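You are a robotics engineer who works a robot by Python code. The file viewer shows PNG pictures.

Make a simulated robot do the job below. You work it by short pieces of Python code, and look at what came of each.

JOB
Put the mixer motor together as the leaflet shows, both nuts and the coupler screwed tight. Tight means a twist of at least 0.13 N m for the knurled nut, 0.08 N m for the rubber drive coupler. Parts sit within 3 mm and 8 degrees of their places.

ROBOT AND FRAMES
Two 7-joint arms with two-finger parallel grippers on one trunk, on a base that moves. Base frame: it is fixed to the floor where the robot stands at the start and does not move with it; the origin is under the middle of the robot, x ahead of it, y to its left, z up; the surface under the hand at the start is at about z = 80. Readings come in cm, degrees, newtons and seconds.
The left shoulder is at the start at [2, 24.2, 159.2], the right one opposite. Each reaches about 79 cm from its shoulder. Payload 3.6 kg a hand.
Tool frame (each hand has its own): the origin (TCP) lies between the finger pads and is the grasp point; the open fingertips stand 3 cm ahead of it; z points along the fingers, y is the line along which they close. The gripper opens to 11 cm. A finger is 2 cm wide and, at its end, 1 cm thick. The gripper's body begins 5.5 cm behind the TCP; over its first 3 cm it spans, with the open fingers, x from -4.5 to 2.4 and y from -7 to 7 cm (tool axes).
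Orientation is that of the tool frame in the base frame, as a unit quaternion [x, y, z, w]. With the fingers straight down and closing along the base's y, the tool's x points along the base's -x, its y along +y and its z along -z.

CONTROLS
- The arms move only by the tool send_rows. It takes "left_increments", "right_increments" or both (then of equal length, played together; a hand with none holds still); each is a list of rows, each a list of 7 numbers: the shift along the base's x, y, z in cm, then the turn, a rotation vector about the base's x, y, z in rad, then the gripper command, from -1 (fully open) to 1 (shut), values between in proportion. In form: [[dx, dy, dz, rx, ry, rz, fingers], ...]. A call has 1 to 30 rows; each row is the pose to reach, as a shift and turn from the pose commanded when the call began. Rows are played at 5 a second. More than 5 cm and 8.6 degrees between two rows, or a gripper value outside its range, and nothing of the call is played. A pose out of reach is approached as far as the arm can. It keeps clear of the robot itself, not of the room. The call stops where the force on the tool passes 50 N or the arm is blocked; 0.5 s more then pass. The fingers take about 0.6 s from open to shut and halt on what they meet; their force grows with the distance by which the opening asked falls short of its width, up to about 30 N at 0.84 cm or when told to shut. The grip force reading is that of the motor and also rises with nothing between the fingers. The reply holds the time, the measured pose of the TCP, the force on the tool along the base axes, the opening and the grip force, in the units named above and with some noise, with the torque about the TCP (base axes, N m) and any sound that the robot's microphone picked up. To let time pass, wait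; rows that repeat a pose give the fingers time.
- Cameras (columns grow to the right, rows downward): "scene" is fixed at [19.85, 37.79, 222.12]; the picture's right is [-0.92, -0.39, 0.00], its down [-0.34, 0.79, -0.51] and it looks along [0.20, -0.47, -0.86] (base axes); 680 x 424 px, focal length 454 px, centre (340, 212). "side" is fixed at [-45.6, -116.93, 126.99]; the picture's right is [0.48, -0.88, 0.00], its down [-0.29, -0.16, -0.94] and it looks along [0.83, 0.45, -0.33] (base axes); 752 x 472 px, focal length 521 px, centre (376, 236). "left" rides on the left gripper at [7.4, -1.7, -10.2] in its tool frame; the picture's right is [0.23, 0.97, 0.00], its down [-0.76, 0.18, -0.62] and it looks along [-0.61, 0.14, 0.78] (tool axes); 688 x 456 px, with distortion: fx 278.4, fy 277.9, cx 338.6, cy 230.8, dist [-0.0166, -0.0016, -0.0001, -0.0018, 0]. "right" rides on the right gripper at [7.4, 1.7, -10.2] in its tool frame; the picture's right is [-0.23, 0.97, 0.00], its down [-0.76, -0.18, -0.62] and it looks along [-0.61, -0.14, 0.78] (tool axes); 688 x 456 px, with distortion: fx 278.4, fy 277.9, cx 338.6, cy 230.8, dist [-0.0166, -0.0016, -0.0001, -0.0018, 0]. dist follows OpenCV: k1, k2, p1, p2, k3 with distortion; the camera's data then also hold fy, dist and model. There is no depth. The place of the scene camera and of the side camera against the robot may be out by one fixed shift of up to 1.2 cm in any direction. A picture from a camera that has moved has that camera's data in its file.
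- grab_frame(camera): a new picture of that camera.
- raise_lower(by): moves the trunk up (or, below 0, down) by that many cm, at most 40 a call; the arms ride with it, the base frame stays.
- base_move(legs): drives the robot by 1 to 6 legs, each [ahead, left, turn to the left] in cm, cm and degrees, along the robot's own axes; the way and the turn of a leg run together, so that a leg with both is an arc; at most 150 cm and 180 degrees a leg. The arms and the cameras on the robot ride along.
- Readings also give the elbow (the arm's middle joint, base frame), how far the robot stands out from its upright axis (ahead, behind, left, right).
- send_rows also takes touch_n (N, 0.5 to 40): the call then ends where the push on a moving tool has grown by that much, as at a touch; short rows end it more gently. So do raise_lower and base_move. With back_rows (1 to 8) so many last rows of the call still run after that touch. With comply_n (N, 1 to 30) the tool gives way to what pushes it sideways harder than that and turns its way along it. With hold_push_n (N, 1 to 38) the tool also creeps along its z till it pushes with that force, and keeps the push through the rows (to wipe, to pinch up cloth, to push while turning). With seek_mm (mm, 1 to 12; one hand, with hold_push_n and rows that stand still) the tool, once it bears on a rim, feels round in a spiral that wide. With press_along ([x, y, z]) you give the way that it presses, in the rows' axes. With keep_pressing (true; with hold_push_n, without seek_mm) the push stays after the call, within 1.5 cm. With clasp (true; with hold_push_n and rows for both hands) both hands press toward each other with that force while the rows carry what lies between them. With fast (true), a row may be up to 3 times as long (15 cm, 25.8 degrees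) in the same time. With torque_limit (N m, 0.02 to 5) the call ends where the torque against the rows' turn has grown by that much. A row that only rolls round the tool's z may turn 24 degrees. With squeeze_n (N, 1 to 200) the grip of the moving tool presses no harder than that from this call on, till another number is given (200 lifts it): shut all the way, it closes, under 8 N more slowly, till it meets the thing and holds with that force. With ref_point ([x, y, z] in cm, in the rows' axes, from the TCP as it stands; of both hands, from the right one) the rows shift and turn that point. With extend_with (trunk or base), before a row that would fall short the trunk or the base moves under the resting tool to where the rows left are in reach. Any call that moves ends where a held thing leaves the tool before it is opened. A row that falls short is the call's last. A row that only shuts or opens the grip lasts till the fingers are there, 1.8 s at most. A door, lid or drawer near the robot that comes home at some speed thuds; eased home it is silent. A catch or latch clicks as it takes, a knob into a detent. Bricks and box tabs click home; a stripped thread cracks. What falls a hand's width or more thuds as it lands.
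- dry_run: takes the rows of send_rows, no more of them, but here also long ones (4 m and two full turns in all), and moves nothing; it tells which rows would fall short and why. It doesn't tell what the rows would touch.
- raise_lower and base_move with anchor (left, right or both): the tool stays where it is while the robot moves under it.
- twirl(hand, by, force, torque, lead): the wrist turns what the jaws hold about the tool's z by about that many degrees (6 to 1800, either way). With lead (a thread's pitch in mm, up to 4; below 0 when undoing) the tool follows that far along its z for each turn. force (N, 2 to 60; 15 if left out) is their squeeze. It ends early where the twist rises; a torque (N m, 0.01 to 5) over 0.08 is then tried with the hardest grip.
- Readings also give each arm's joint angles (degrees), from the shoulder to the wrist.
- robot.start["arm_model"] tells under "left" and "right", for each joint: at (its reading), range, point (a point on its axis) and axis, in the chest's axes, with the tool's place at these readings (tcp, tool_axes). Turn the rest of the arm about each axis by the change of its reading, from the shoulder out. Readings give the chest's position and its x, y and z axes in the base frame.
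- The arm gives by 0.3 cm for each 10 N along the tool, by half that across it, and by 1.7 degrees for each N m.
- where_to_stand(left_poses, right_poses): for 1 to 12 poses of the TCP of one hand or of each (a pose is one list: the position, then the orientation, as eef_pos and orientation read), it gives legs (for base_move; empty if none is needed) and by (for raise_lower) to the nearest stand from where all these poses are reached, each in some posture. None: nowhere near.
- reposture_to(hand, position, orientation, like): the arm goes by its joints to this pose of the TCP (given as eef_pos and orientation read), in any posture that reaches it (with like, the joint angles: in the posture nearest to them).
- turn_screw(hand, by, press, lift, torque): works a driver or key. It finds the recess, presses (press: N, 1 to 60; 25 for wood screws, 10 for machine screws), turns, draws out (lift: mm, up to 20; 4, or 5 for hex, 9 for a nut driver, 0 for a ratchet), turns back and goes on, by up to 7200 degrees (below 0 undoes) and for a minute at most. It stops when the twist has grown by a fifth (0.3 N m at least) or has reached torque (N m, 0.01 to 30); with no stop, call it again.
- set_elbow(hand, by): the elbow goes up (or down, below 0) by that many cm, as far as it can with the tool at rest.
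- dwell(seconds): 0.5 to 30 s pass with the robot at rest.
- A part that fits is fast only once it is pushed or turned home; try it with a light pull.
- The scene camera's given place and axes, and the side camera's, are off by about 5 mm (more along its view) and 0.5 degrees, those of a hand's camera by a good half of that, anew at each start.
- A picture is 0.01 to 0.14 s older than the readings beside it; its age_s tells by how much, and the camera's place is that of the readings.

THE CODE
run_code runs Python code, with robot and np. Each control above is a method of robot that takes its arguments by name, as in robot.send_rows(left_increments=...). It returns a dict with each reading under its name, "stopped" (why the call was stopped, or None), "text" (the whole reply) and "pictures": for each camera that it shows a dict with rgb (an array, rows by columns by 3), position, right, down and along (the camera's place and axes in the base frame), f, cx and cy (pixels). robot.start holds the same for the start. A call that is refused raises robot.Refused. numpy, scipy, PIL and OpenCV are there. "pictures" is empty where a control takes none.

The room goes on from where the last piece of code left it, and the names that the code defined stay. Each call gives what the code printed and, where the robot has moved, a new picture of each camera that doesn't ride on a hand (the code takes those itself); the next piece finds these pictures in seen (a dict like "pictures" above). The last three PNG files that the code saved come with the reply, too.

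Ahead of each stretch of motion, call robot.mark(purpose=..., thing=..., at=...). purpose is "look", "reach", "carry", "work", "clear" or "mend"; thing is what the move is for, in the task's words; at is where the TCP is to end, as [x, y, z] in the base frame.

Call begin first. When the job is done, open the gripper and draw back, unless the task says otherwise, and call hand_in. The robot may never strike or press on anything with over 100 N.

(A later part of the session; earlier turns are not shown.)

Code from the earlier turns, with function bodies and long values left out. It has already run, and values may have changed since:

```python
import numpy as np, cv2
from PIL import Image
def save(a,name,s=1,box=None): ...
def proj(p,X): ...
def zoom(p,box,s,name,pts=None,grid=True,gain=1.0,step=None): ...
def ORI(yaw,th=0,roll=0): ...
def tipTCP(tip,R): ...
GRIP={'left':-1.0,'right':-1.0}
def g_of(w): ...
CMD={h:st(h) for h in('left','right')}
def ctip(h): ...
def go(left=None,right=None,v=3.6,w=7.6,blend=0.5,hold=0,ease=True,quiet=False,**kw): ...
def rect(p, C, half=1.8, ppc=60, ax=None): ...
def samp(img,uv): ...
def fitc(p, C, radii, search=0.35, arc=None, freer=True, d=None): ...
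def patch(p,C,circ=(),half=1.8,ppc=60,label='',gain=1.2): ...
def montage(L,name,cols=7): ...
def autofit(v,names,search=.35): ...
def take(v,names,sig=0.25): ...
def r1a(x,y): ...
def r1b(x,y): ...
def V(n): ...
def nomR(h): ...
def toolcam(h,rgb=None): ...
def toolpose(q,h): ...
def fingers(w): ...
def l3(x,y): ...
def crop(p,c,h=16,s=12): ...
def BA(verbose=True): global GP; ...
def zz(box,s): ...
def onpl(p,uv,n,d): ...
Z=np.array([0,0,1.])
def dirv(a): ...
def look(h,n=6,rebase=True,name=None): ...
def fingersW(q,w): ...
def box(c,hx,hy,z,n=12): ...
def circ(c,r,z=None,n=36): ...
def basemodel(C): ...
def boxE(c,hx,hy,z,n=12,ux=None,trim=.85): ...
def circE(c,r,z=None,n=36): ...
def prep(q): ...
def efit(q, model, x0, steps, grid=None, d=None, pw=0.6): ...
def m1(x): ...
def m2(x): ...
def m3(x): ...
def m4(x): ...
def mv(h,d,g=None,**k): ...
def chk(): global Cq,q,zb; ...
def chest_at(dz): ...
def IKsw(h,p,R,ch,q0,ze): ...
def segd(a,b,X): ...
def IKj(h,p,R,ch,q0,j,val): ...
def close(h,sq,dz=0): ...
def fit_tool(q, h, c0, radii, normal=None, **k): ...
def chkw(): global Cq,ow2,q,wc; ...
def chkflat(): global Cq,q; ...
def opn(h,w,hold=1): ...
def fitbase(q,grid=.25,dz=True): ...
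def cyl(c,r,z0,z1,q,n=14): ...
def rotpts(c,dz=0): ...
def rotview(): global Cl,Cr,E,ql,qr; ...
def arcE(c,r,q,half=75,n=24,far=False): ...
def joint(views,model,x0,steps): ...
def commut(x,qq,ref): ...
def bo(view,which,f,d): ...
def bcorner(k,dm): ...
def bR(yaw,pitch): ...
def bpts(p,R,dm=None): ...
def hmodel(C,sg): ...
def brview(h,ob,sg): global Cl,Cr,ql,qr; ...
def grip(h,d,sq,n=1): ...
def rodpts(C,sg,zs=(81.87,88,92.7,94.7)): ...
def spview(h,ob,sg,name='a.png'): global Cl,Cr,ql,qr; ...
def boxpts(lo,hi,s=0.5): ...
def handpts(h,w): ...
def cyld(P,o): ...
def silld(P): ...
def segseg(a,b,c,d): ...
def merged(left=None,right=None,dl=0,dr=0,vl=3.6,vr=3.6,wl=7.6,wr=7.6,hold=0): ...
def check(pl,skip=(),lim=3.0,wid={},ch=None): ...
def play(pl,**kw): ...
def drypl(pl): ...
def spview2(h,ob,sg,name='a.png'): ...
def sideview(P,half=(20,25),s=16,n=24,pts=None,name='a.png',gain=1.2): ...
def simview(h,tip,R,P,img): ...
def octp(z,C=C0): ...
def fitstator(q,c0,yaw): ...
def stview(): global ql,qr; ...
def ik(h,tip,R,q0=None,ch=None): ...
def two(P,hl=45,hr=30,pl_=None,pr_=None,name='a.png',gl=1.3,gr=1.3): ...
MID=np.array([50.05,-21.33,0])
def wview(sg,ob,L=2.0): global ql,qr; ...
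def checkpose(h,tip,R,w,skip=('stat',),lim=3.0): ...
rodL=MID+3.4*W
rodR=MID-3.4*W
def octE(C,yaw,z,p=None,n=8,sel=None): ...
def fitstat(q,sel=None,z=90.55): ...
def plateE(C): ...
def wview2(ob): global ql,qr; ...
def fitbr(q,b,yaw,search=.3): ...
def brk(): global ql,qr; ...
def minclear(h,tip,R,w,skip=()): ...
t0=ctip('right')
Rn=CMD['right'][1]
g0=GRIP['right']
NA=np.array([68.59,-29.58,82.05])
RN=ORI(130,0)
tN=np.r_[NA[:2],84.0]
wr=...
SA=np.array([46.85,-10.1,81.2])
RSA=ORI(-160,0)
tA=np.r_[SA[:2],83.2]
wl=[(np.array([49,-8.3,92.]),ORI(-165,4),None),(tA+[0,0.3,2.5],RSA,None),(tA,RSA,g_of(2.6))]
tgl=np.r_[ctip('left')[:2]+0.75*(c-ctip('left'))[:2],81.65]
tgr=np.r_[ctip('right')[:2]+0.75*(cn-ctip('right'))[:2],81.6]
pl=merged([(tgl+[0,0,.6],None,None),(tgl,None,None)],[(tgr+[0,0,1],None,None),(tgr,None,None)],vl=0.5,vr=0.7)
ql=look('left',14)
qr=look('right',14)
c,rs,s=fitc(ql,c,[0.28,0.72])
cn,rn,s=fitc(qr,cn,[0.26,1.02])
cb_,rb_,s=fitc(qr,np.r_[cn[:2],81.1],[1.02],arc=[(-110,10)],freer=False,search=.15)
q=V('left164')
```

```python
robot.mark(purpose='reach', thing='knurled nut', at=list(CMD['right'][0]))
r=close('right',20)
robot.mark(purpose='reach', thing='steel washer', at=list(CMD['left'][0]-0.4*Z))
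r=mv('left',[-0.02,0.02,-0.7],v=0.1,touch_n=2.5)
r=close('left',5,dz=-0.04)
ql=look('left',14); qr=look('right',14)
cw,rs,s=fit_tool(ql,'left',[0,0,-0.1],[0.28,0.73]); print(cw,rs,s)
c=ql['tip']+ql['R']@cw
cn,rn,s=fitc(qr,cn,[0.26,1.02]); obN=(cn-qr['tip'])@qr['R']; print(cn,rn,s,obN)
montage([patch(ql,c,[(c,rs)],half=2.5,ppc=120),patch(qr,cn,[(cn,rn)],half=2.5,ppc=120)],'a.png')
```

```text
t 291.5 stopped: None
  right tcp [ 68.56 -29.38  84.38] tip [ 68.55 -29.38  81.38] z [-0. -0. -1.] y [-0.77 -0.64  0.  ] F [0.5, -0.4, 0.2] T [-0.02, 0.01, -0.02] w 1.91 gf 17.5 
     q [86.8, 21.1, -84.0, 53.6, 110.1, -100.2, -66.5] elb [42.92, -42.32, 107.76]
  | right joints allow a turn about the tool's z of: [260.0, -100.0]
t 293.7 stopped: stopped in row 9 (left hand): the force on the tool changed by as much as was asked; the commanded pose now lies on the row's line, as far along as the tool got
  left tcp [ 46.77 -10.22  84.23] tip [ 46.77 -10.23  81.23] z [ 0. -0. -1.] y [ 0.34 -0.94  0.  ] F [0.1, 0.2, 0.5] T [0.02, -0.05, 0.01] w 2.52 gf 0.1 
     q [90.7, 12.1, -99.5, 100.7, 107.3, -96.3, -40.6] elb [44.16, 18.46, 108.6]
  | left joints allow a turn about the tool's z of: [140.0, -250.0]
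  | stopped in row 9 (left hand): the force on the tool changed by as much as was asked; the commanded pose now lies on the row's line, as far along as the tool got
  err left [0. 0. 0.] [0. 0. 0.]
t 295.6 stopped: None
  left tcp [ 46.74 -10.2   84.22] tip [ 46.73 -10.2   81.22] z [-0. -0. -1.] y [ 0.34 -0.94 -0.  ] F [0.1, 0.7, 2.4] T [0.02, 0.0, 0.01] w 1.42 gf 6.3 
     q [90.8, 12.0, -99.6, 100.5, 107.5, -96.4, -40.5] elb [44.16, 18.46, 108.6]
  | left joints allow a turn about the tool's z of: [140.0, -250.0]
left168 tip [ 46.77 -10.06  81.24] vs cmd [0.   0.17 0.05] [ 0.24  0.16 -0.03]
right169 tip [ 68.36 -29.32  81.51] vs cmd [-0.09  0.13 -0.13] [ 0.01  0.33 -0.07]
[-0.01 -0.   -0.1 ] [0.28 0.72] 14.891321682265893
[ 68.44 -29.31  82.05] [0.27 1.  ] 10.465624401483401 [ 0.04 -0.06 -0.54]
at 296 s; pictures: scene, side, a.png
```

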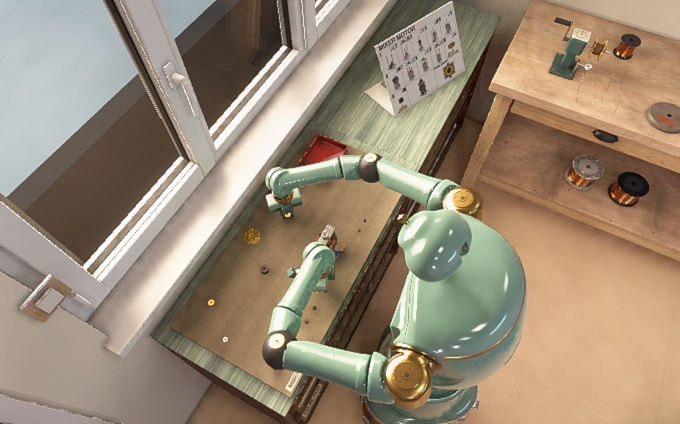

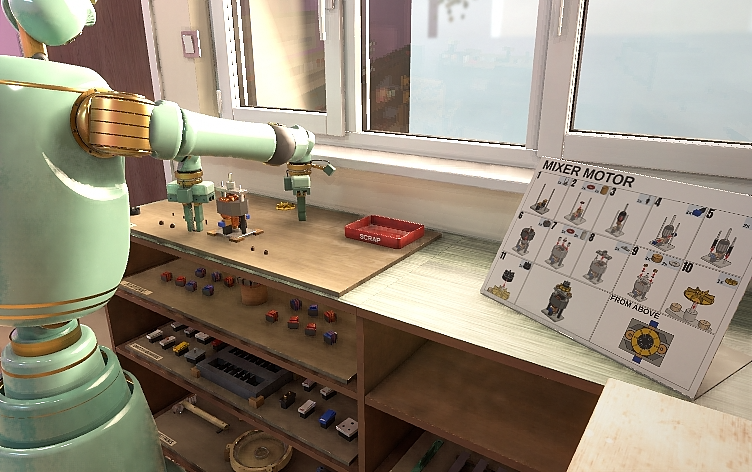

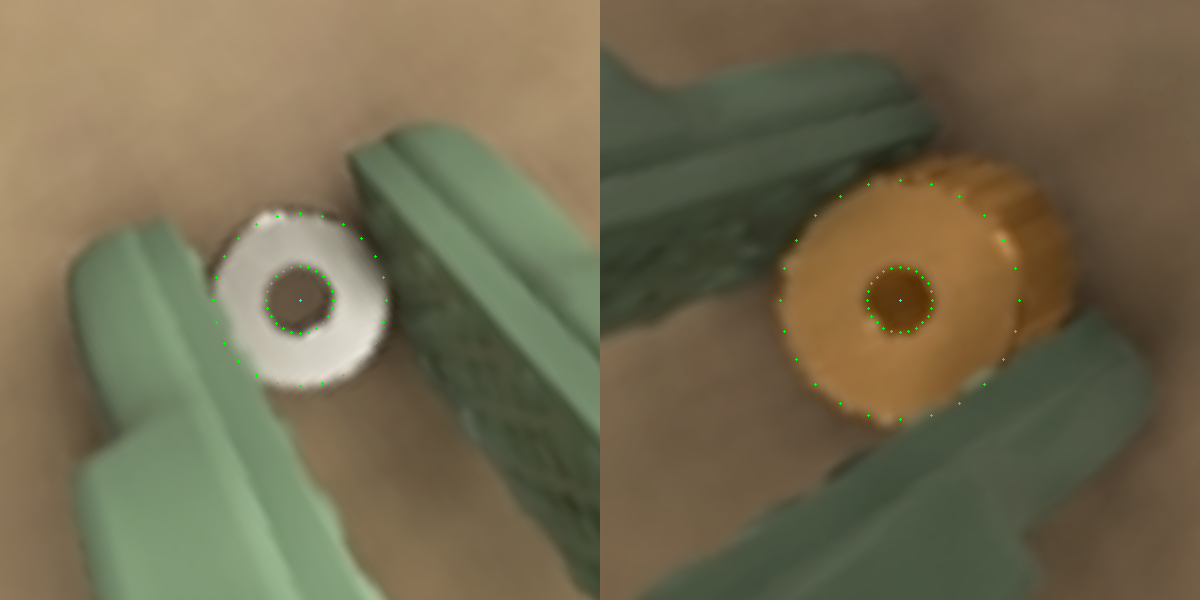

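```python
RP=ORI(-135,0); tH=np.r_[rodR[:2],95.55]-RP@(cw*[1,1,0])
t0=ctip('left'); t1=ctip('right')
wl=[(t0+[-0.3,0.3,4],None,None),(np.array([45.3,-11.5,94.5]),None,None),(np.array([45.3,-21,97.]),ORI(-143,0),None),(tH+[-1.2,-0.3,0.9],RP,None),(tH,RP,None)]
tv=np.array([58.5,-36.,98.5]); RV=ORI(158,6)
wr=[(t1+[0,0,3],None,None),(tv,RV,None)]
pl=merged(wl,wr,vl=2.6,vr=2.6); check(pl,lim=1.5,wid={'left':1.4,'right':1.9}); drypl(pl)
P=np.r_[octp(90.5,MID),[np.r_[r_[:2],z] for r_ in(rodL,rodR) for z in np.arange(93.5,95.8,.3)],[np.r_[MID[:2],z] for z in np.arange(93.5,97.5,.3)]]
a,cp=simview('right',tv,RV,P,qr['rgb']); print(cp); save(a,'a.png')
checkpose('left',tH-[0,0,1.9],RP,2.0,lim=1.0)
```

```text
14 rows; arm axes [15.1 13. ] hands [ 3.4 13. ] {('left', 'finger', 'rodR'): (0.83, 13), ('left', 'finger', 'boss'): (0.58, 13), ('left', 'finger', 'shaft'): (1.2, 13)} end q {'left': array([ 111.,  -16.,  -97.,   67.,  135., -103.,  -22.]), 'right': array([ 104.,   45.,  -83.,   88.,  142., -126.,  -70.])}
every row is in reach
[ 66.09 -41.01 110.88]
{('finger', 'rodR'): 0.75, ('finger', 'br00'): 0.05, ('finger', 'br01'): 0.05, ('finger', 'br10'): 0.05, ('finger', 'br11'): 0.05, ('finger', 'br20'): 0.05, ('finger', 'br21'): 0.05, ('finger', 'br30'): 0.28, ('finger', 'br31'): 0.89, ('finger', 'boss'): 0.51} hands 7.1 (array([ 106.,  -15.,  -94.,   67.,  130., -105.,  -20.]), np.float64(0.0), array([ 43.,   3., 117.]))
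at 296 s; pictures: scene, side, a.png
```

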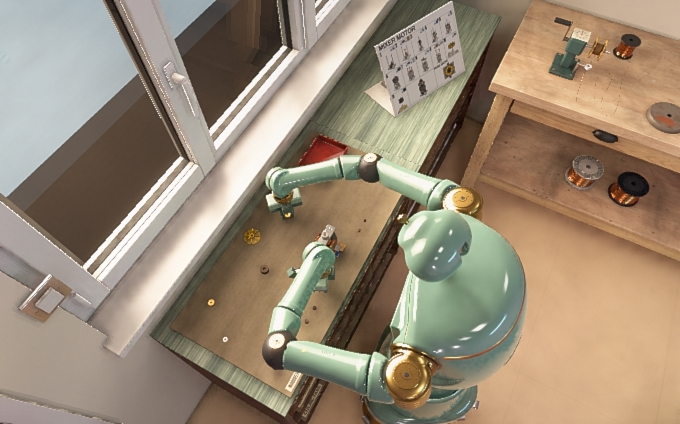

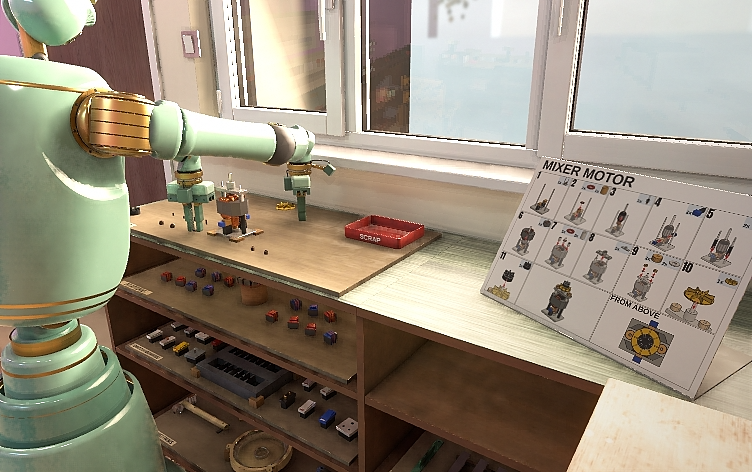

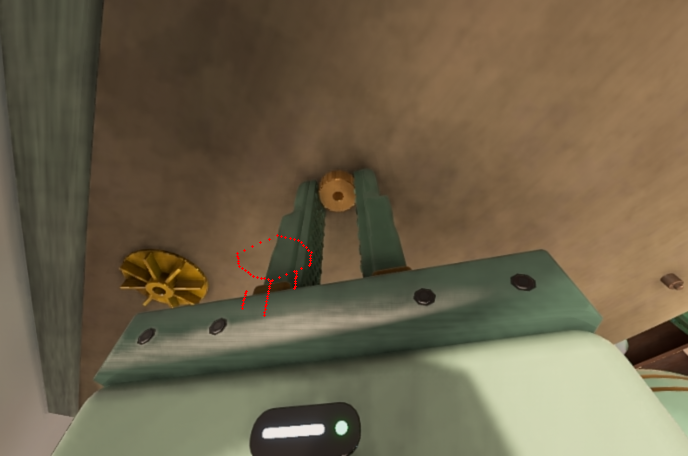

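```python
pl=merged(wl,None,vl=2.6)
robot.mark(purpose='carry', thing='steel washer', at=list(tipTCP(tH,RP)))
r=play(pl)
def swview(rod,cw):
    global ql
    ql=look('left',16)
    cw2,rs,s=fit_tool(ql,'left',cw,[0.28,0.72],search=.12); print('in hand',cw2,rs,s)
    c=ql['tip']+ql['R']@cw2
    sh,r3,s3=fitc(ql,np.r_[MID[:2],97.45],[0.28],search=.35)
    bo,r4,s4=fitc(ql,np.r_[MID[:2],95.28],[1.08],search=.35)
    print('washer',c,'shaft',sh,r3,'boss',bo,r4,'washer-rod (boss)',c-(bo+rod-MID))
    u=proj(ql,c)[0].round().astype(int)
    z0=zoom(ql,(u[0]-25,u[1]-32,u[0]+25,u[1]+18),18,None,gain=1.3,pts=proj(ql,np.r_[circ(c,.14,94.75,12)[:,:3],circ(c,.29,93.5,16)[:,:3]]))
    z1=zoom(ql,(u[0]-90,u[1]-100,u[0]+90,u[1]+80),5,None,gain=1.3,pts=proj(ql,np.r_[circ(sh,.28,97.45,12)[:,:3],circ(bo,1.08,95.28,24)[:,:3]]))
    Image.fromarray(np.concatenate([z0,z1],1)).save('a.png'); return c
c=swview(rodR,cw)
```

```text
t 299.1 stopped: None
  left tcp [ 50.01 -24.82  98.61] tip [ 50.   -24.81  95.61] z [-0.  0. -1.] y [ 0.7  -0.71 -0.01] F [0.3, -0.1, -0.2] T [0.0, -0.02, 0.0] w 1.42 gf 6.1 
     q [110.8, -16.1, -96.6, 65.4, 135.3, -103.5, -22.3] elb [42.4, 2.98, 119.43]
  | left joints allow a turn about the tool's z of: [180.0, -150.0]
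  err left [ 0.26 -0.11  0.06] [ 0.27  0.24 -0.18]
left170 tip [ 50.   -24.67  95.62] vs cmd [0.25 0.04 0.07] [0.17 0.12 0.04]
in hand [ 0.03  0.   -0.1 ] [0.25 0.73] 8.86746019191852
washer [ 50.02 -24.66  95.72] shaft [ 50.04 -21.28  97.45] [0.29] boss [ 50.04 -21.27  95.28] [1.08] washer-rod (boss) [0.28 0.   0.44]
at 299 s; pictures: scene, side, a.png
```

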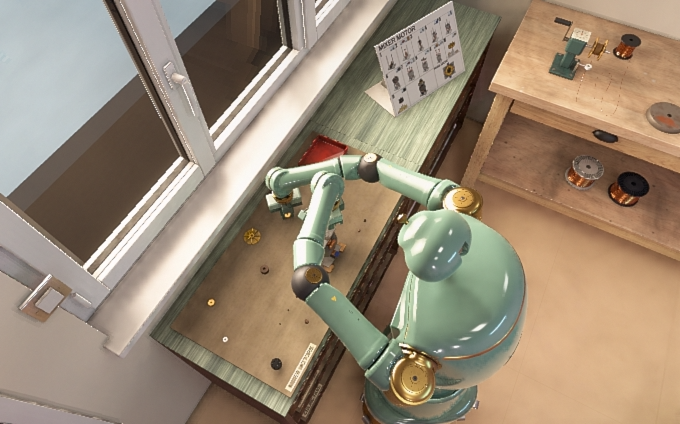

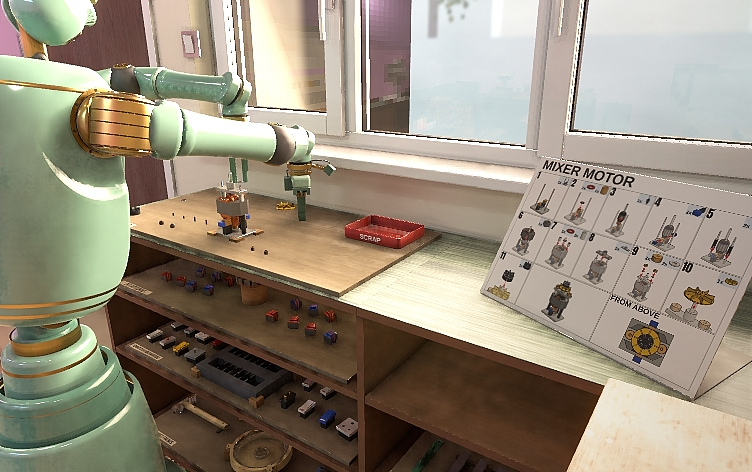

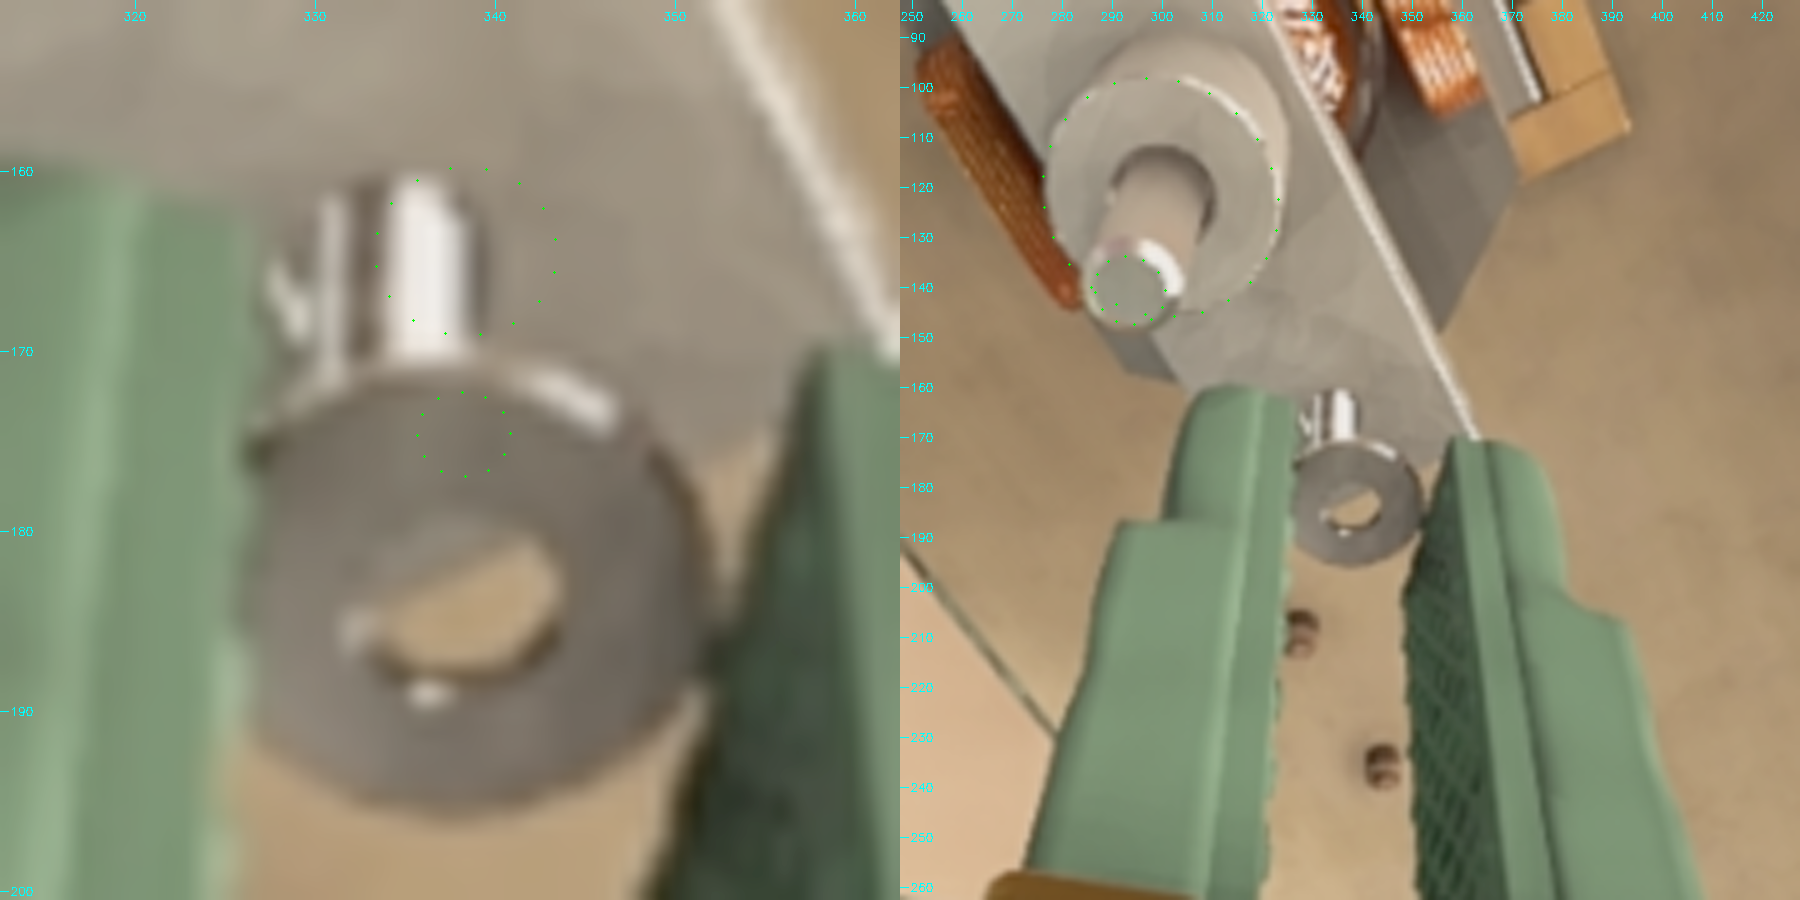

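```python
r=mv('left',[-0.15,0.06,-0.5],v=0.2)
c=swview(rodR,cw)
```

```text
t 300.5 stopped: None
  left tcp [ 49.7  -24.81  98.1 ] tip [ 49.69 -24.8   95.1 ] z [-0.  0. -1.] y [ 0.7  -0.71 -0.01] F [-0.4, 0.8, -0.6] T [-0.01, 0.02, 0.02] w 1.42 gf 5.9 
     q [110.4, -15.9, -96.9, 66.4, 134.5, -102.8, -22.0] elb [42.17, 3.26, 119.1]
  | left joints allow a turn about the tool's z of: [180.0, -160.0]
  err left [-0.15 -0.2  -0.02] [ 0.22  0.2  -0.2 ]
left171 tip [ 49.76 -24.73  95.11] vs cmd [-0.09 -0.12 -0.01] [ 0.15  0.08 -0.04]
in hand [-0.03 -0.06 -0.1 ] [0.27 0.72] 7.27240948529815
washer [ 49.7  -24.71  95.21] shaft [ 50.08 -21.37  97.45] [0.29] boss [ 50.08 -21.36  95.28] [1.07] washer-rod (boss) [-0.08  0.04 -0.07]
at 300 s; pictures: scene, side, a.png
```

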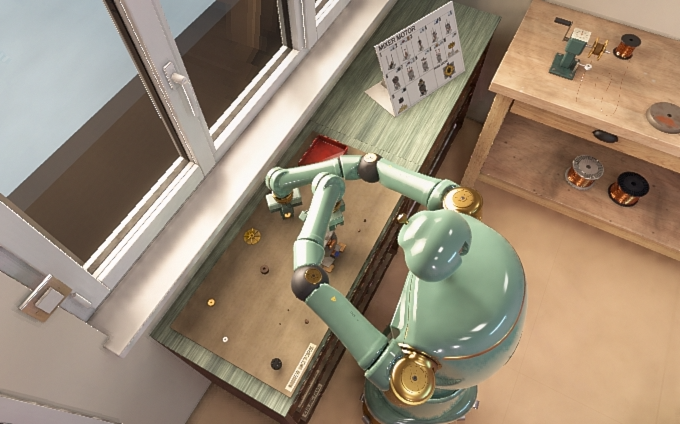

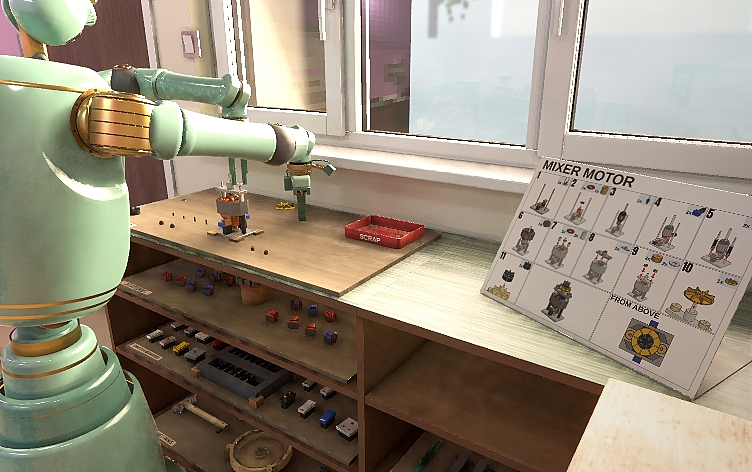

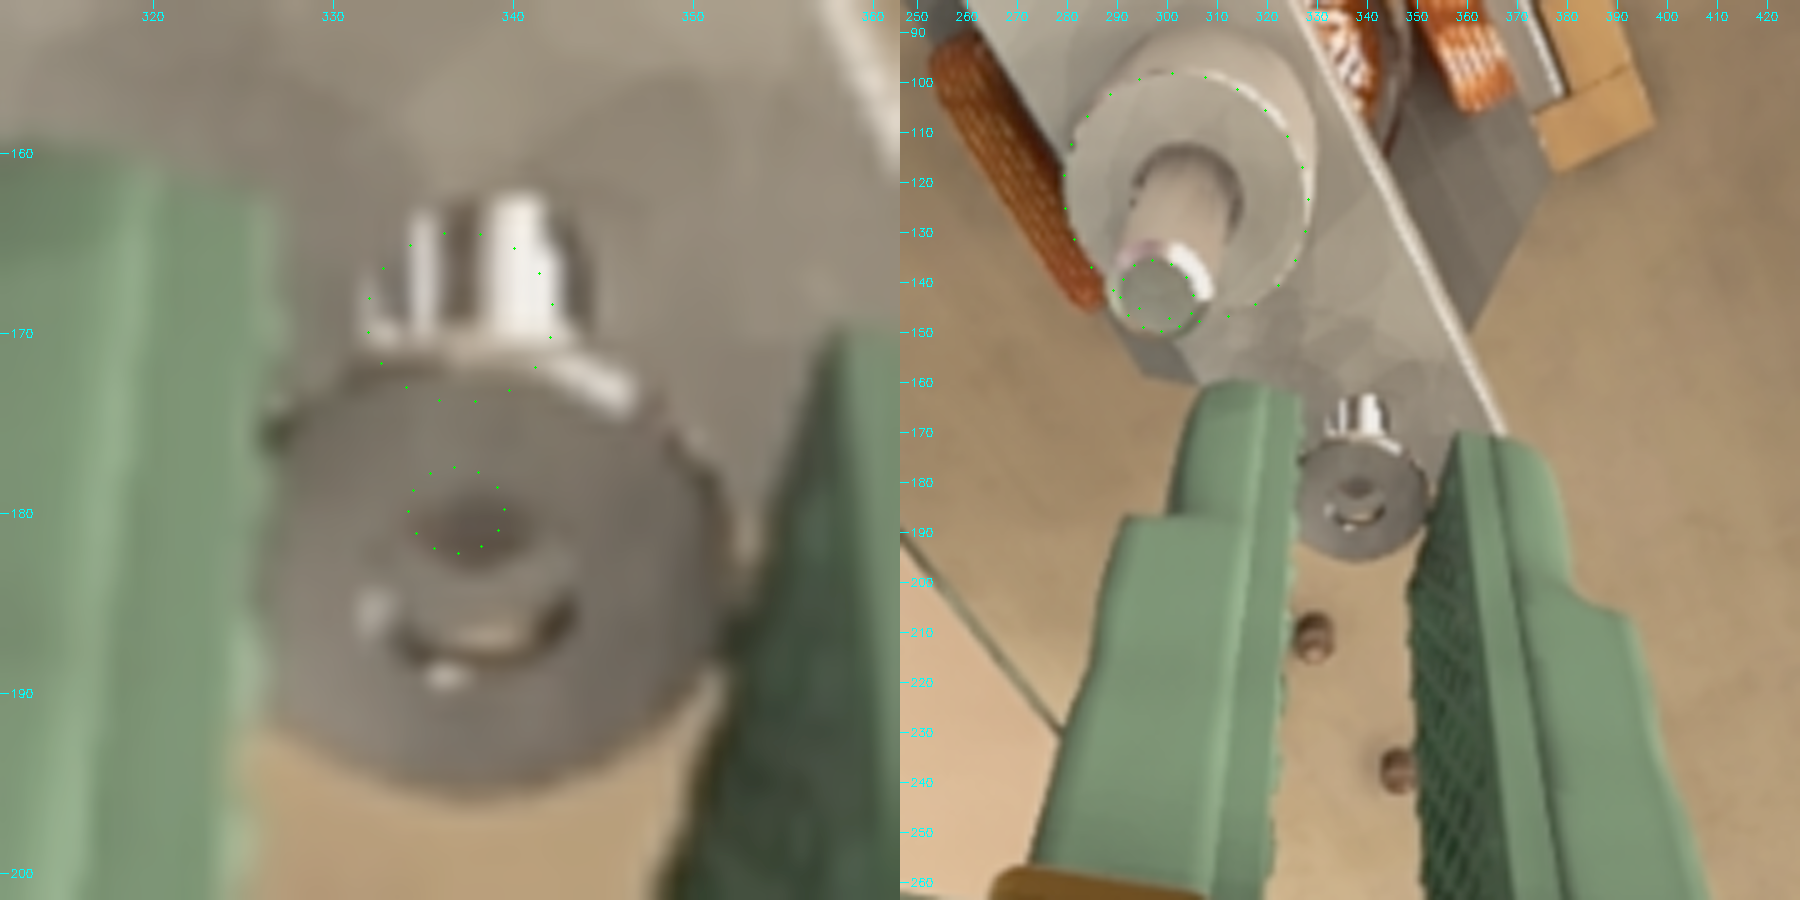

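```python
t0=ctip('left')
r=go(left=[(t0+[-0.01,-0.01,-0.6],None,None)],v=0.15,touch_n=2)
c=swview(rodR,cw)
```

```text
t 303.1 stopped: stopped in row 7 (left hand): the force on the tool changed by as much as was asked; the commanded pose now lies on the row's line, as far along as the tool got
  left tcp [ 49.62 -24.71  97.64] tip [ 49.61 -24.69  94.64] z [-0.    0.01 -1.  ] y [ 0.7  -0.71 -0.01] F [1.7, -1.9, -1.1] T [-0.06, -0.05, -0.02] w 1.42 gf 6.4 
     q [109.7, -15.6, -97.2, 67.1, 133.5, -102.1, -21.9] elb [42.36, 3.15, 118.78]
  | left joints allow a turn about the tool's z of: [180.0, -210.0]
  | stopped in row 7 (left hand): the force on the tool changed by as much as was asked; the commanded pose now lies on the row's line, as far along as the tool got
  err left [0. 0. 0.] [0. 0. 0.]
left172 tip [ 49.62 -24.65  94.42] vs cmd [ 0.01  0.04 -0.22] [-0.25 -0.09  0.14]
in hand [ 0.07  0.05 -0.1 ] [0.27 0.73] 8.690852585863801
washer [ 49.71 -24.63  94.52] shaft [ 50.02 -21.31  97.45] [0.28] boss [ 50.07 -21.3   95.28] [1.08] washer-rod (boss) [-0.05  0.05 -0.76]
at 303 s; pictures: scene, side, a.png
```

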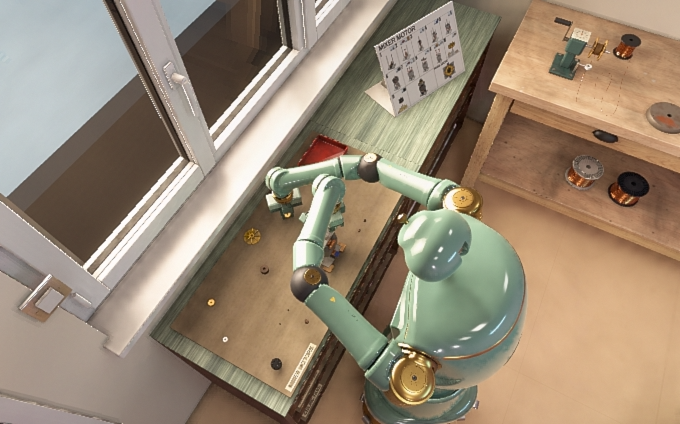

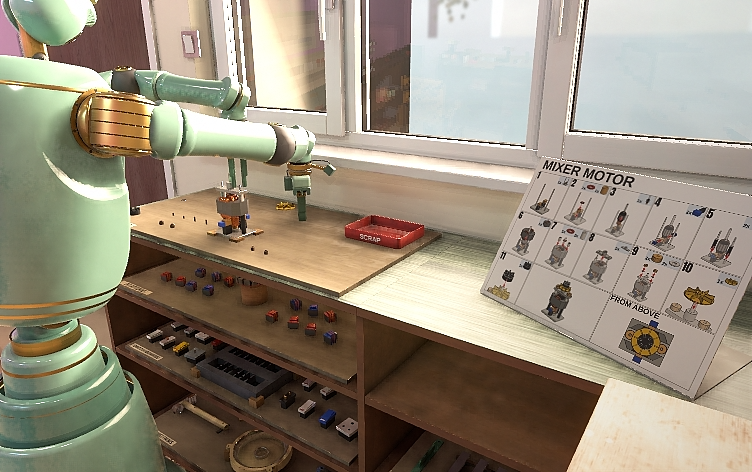

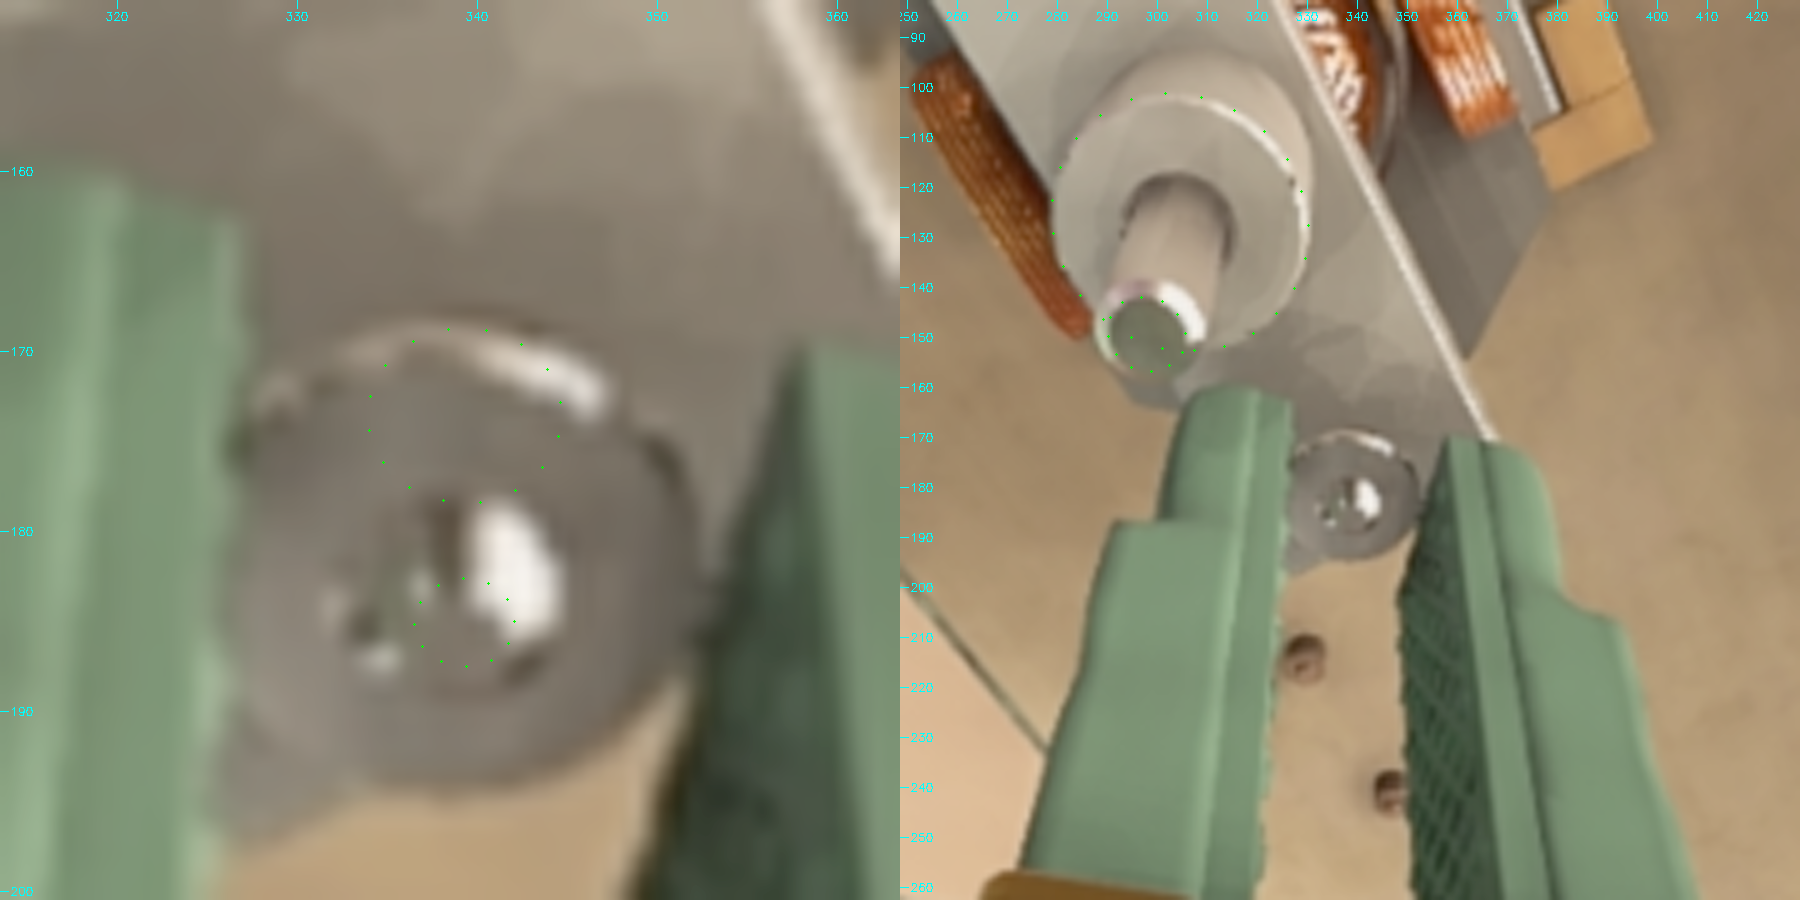

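```python
t0=ctip('left')
r=go(left=[(t0+[0.05,-0.05,-0.15],None,None),(t0+[0.05,-0.05,-1.15],None,None)],v=0.17,touch_n=4.5)
c=swview(rodR,cw)
```

```text
t 305.2 stopped: None
  left tcp [ 49.49 -24.99  96.46] tip [ 49.48 -24.98  93.46] z [-0.  0. -1.] y [ 0.7  -0.71 -0.01] F [0.4, -0.9, 1.0] T [-0.03, 0.01, -0.01] w 1.43 gf 6.1 
     q [108.5, -16.1, -97.7, 66.6, 132.3, -101.4, -22.2] elb [42.67, 3.22, 117.99]
  | left joints allow a turn about the tool's z of: [180.0, -210.0]
  err left [-0.19 -0.28  0.19] [ 0.03  0.13 -0.04]
left173 tip [ 49.62 -24.67  93.38] vs cmd [-0.05  0.02  0.11] [-0.08 -0.06  0.07]
in hand [ 0.09 -0.03 -0.1 ] [0.28 0.73] 8.438892038689817
washer [ 49.67 -24.59  93.48] shaft [ 50.05 -21.2   97.45] [0.28] boss [ 50.09 -21.17  95.28] [1.08] washer-rod (boss) [-0.12 -0.03 -1.8 ]
at 305 s; pictures: scene, side, a.png
```

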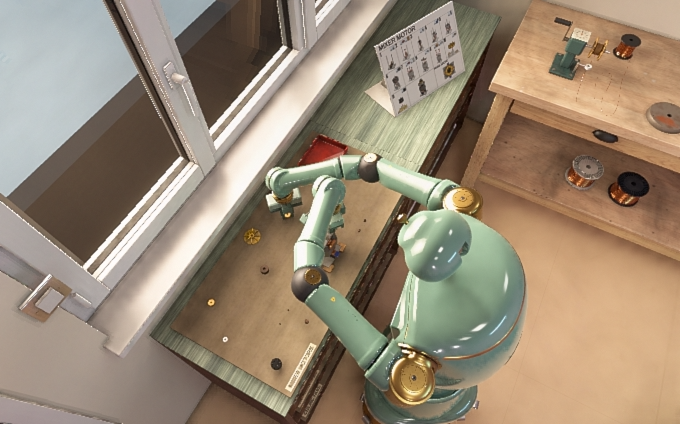

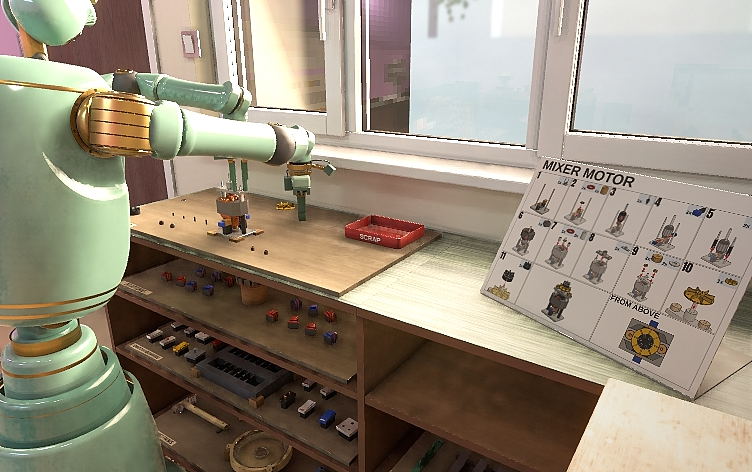

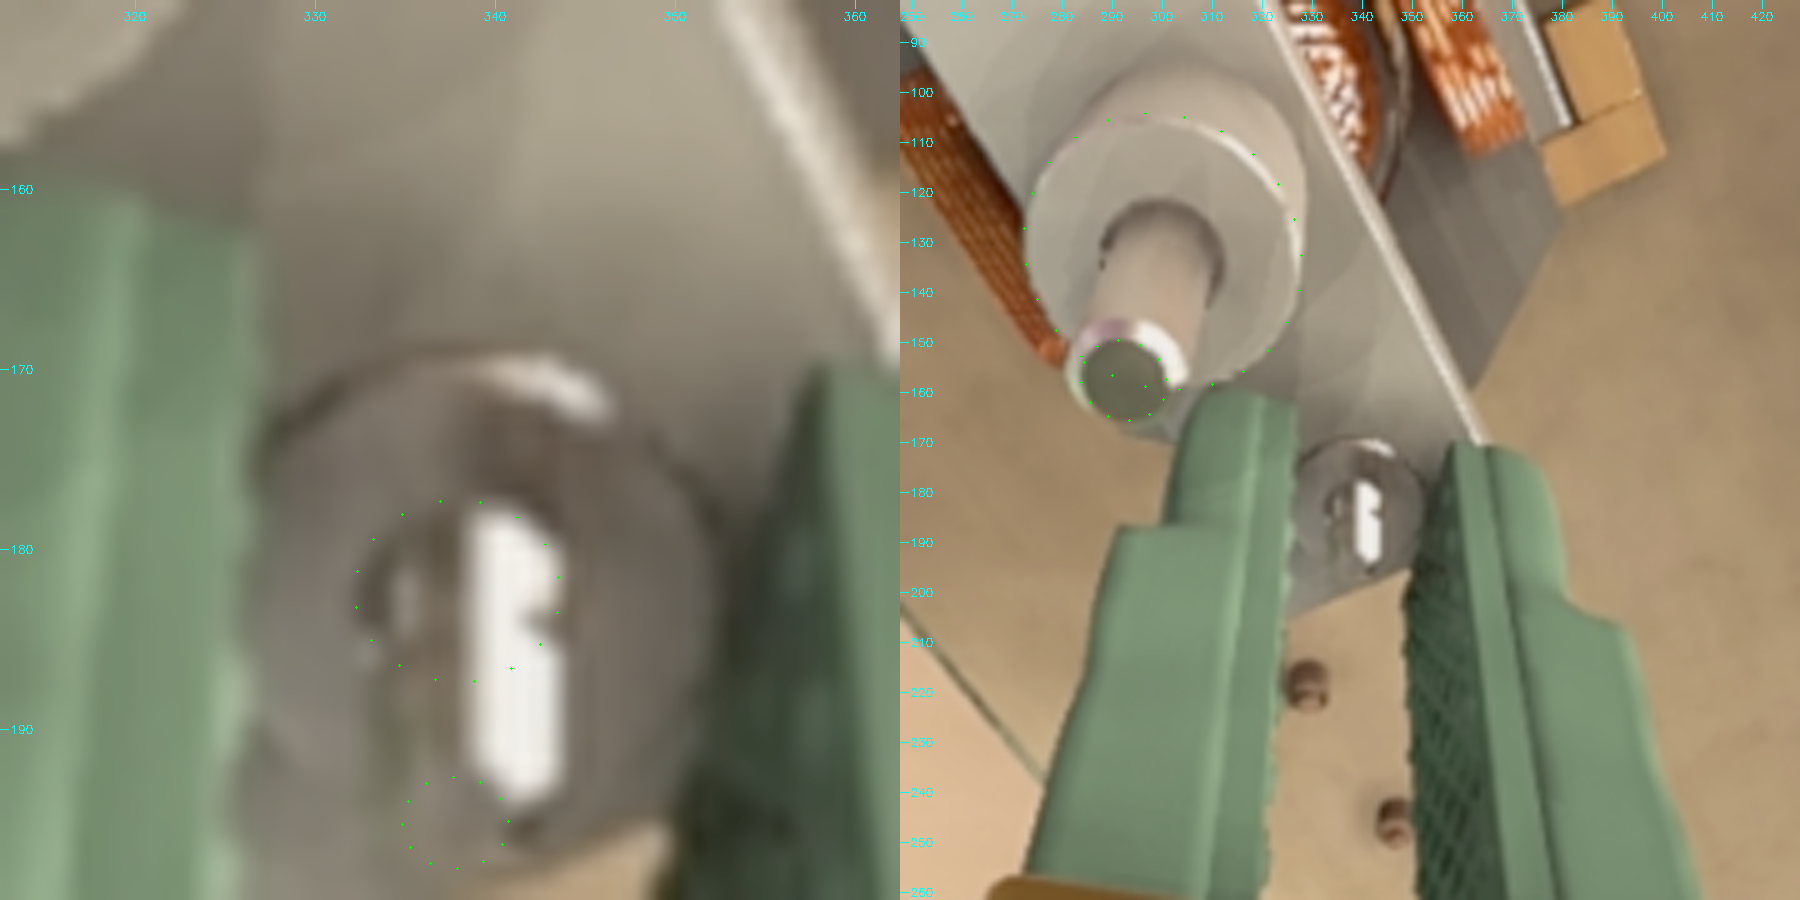

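```python
t0=ctip('left'); Rn=CMD['left'][1]
robot.mark(purpose='clear', thing='steel washer', at=list(tipTCP(t0+5*Z,Rn)))
opn('left',2.0)
SB=np.array([67.15,17.28,81.2]); RSB=ORI(-165,0); tA=np.r_[SB[:2],83.2]
wl=[(t0+[0,0,5.2],None,None),(np.array([55,-14,99.]),ORI(-142,0),g_of(2.6)),(np.array([65.5,14,89.]),ORI(-162,0),None),(tA+[0,0,1.5],RSB,None),(tA,RSB,None)]
pl=merged(wl,None,vl=3.6); check(pl,lim=0.8); drypl(pl)
```

```text
18 rows; arm axes [12.8  0. ] hands [7.2 1. ] {('left', 'finger', 'rodR'): (0.65, 0), ('left', 'finger', 'br00'): (0.66, 0), ('left', 'finger', 'br01'): (0.65, 0), ('left', 'finger', 'br10'): (0.66, 0), ('left', 'finger', 'br11'): (0.66, 0), ('left', 'finger', 'br20'): (0.66, 0), ('left', 'finger', 'br21'): (0.67, 0), ('left', 'finger', 'br30'): (0.72, 0), ('left', 'finger', 'boss'): (0.56, 0)} end q {'left': array([  88.,   33.,  -83.,   62.,  112., -102., -104.])}
every row is in reach
at 306 s; pictures: scene, side
```

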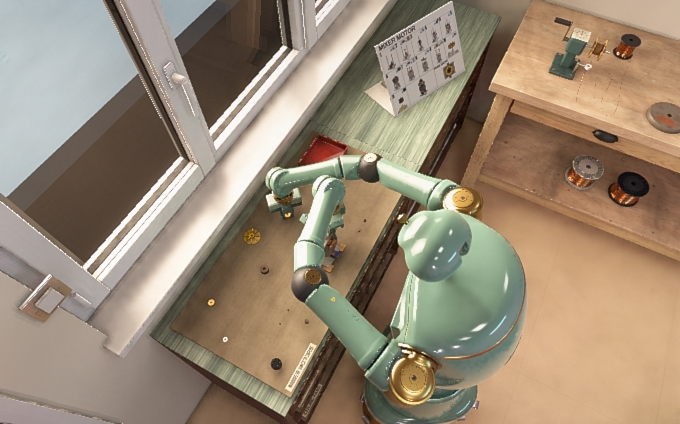

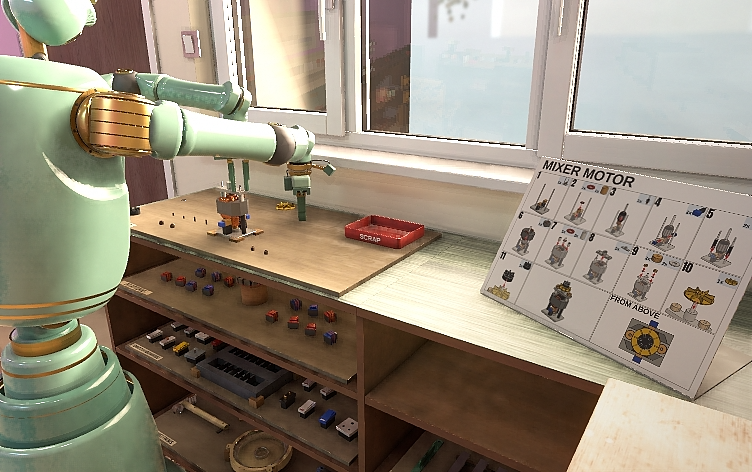

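```python
wl=[(t0+[0,0,5.8],None,None),(np.array([56,-16,99.5]),ORI(-142,0),g_of(2.6)),(np.array([65.5,14,89.]),ORI(-162,0),None),(tA+[0,0,1.5],RSB,None),(tA,RSB,None)]
pl=merged(wl,None,vl=3.6)
robot.mark(purpose='reach', thing='steel washer', at=list(tipTCP(tA,RSB)))
r=play(pl)
ql=look('left',14)
c,rs,s=fitc(ql,SB,[0.28,0.73]); print(c,rs,s,(c-ql['tip'])@ql['R'])
tgl=np.r_[ctip('left')[:2]+0.75*(c-ctip('left'))[:2],81.65]
r=go(left=[(tgl+[0,0,.6],None,None),(tgl,None,None)],v=0.5)
ql=look('left',14)
c,rs,s=fitc(ql,c,[0.28,0.72]); print(c,rs,s,(c-ql['tip'])@ql['R'])
montage([patch(ql,c,[(c,rs)],half=2.5,ppc=120)],'a.png'); save(ql['rgb'],'b.png',2)
a,qs=sideview(np.r_[MID[:2],94.],half=(28,22),s=14,name='c.png')
```

```text
t 310.0 stopped: None
  left tcp [67.37 17.22 86.06] tip [67.37 17.21 83.06] z [-0. -0. -1.] y [ 0.26 -0.97  0.  ] F [-0.3, -0.2, -0.1] T [0.0, 0.01, 0.04] w 2.54 gf 0.0 
     q [86.3, 32.1, -80.3, 61.6, 111.0, -103.7, -103.8] elb [40.65, 28.61, 107.56]
  | left joints allow a turn about the tool's z of: [70.0, -300.0]
  err left [ 0.22 -0.06 -0.14] [-0.24  0.08 -0.05]
left174 tip [67.27 17.31 83.05] vs cmd [ 0.12  0.03 -0.15] [-0.15  0.05 -0.12]
[67.1  17.34 81.2 ] [0.28 0.73] 14.667802445820971 [-0.15 -0.08  1.85]
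t 311.3 stopped: None
  left tcp [67.16 17.09 84.62] tip [67.16 17.08 81.62] z [ 0. -0. -1.] y [ 0.26 -0.97  0.  ] F [0.0, 0.6, -0.1] T [0.0, -0.01, 0.02] w 2.54 gf 0.0 
     q [85.4, 31.7, -81.7, 60.9, 109.9, -100.9, -105.2] elb [40.73, 28.54, 107.4]
  | left joints allow a turn about the tool's z of: [70.0, -300.0]
  err left [ 0.01 -0.25 -0.03] [-0.07 -0.03 -0.02]
left175 tip [67.14 17.25 81.66] vs cmd [-0.01 -0.08  0.01] [-0.11  0.   -0.15]
[67.16 17.34 81.2 ] [0.28 0.73] 15.106054931526984 [ 0.04 -0.08  0.46]
at 311 s; pictures: scene, side, a.png, b.png, c.png
```

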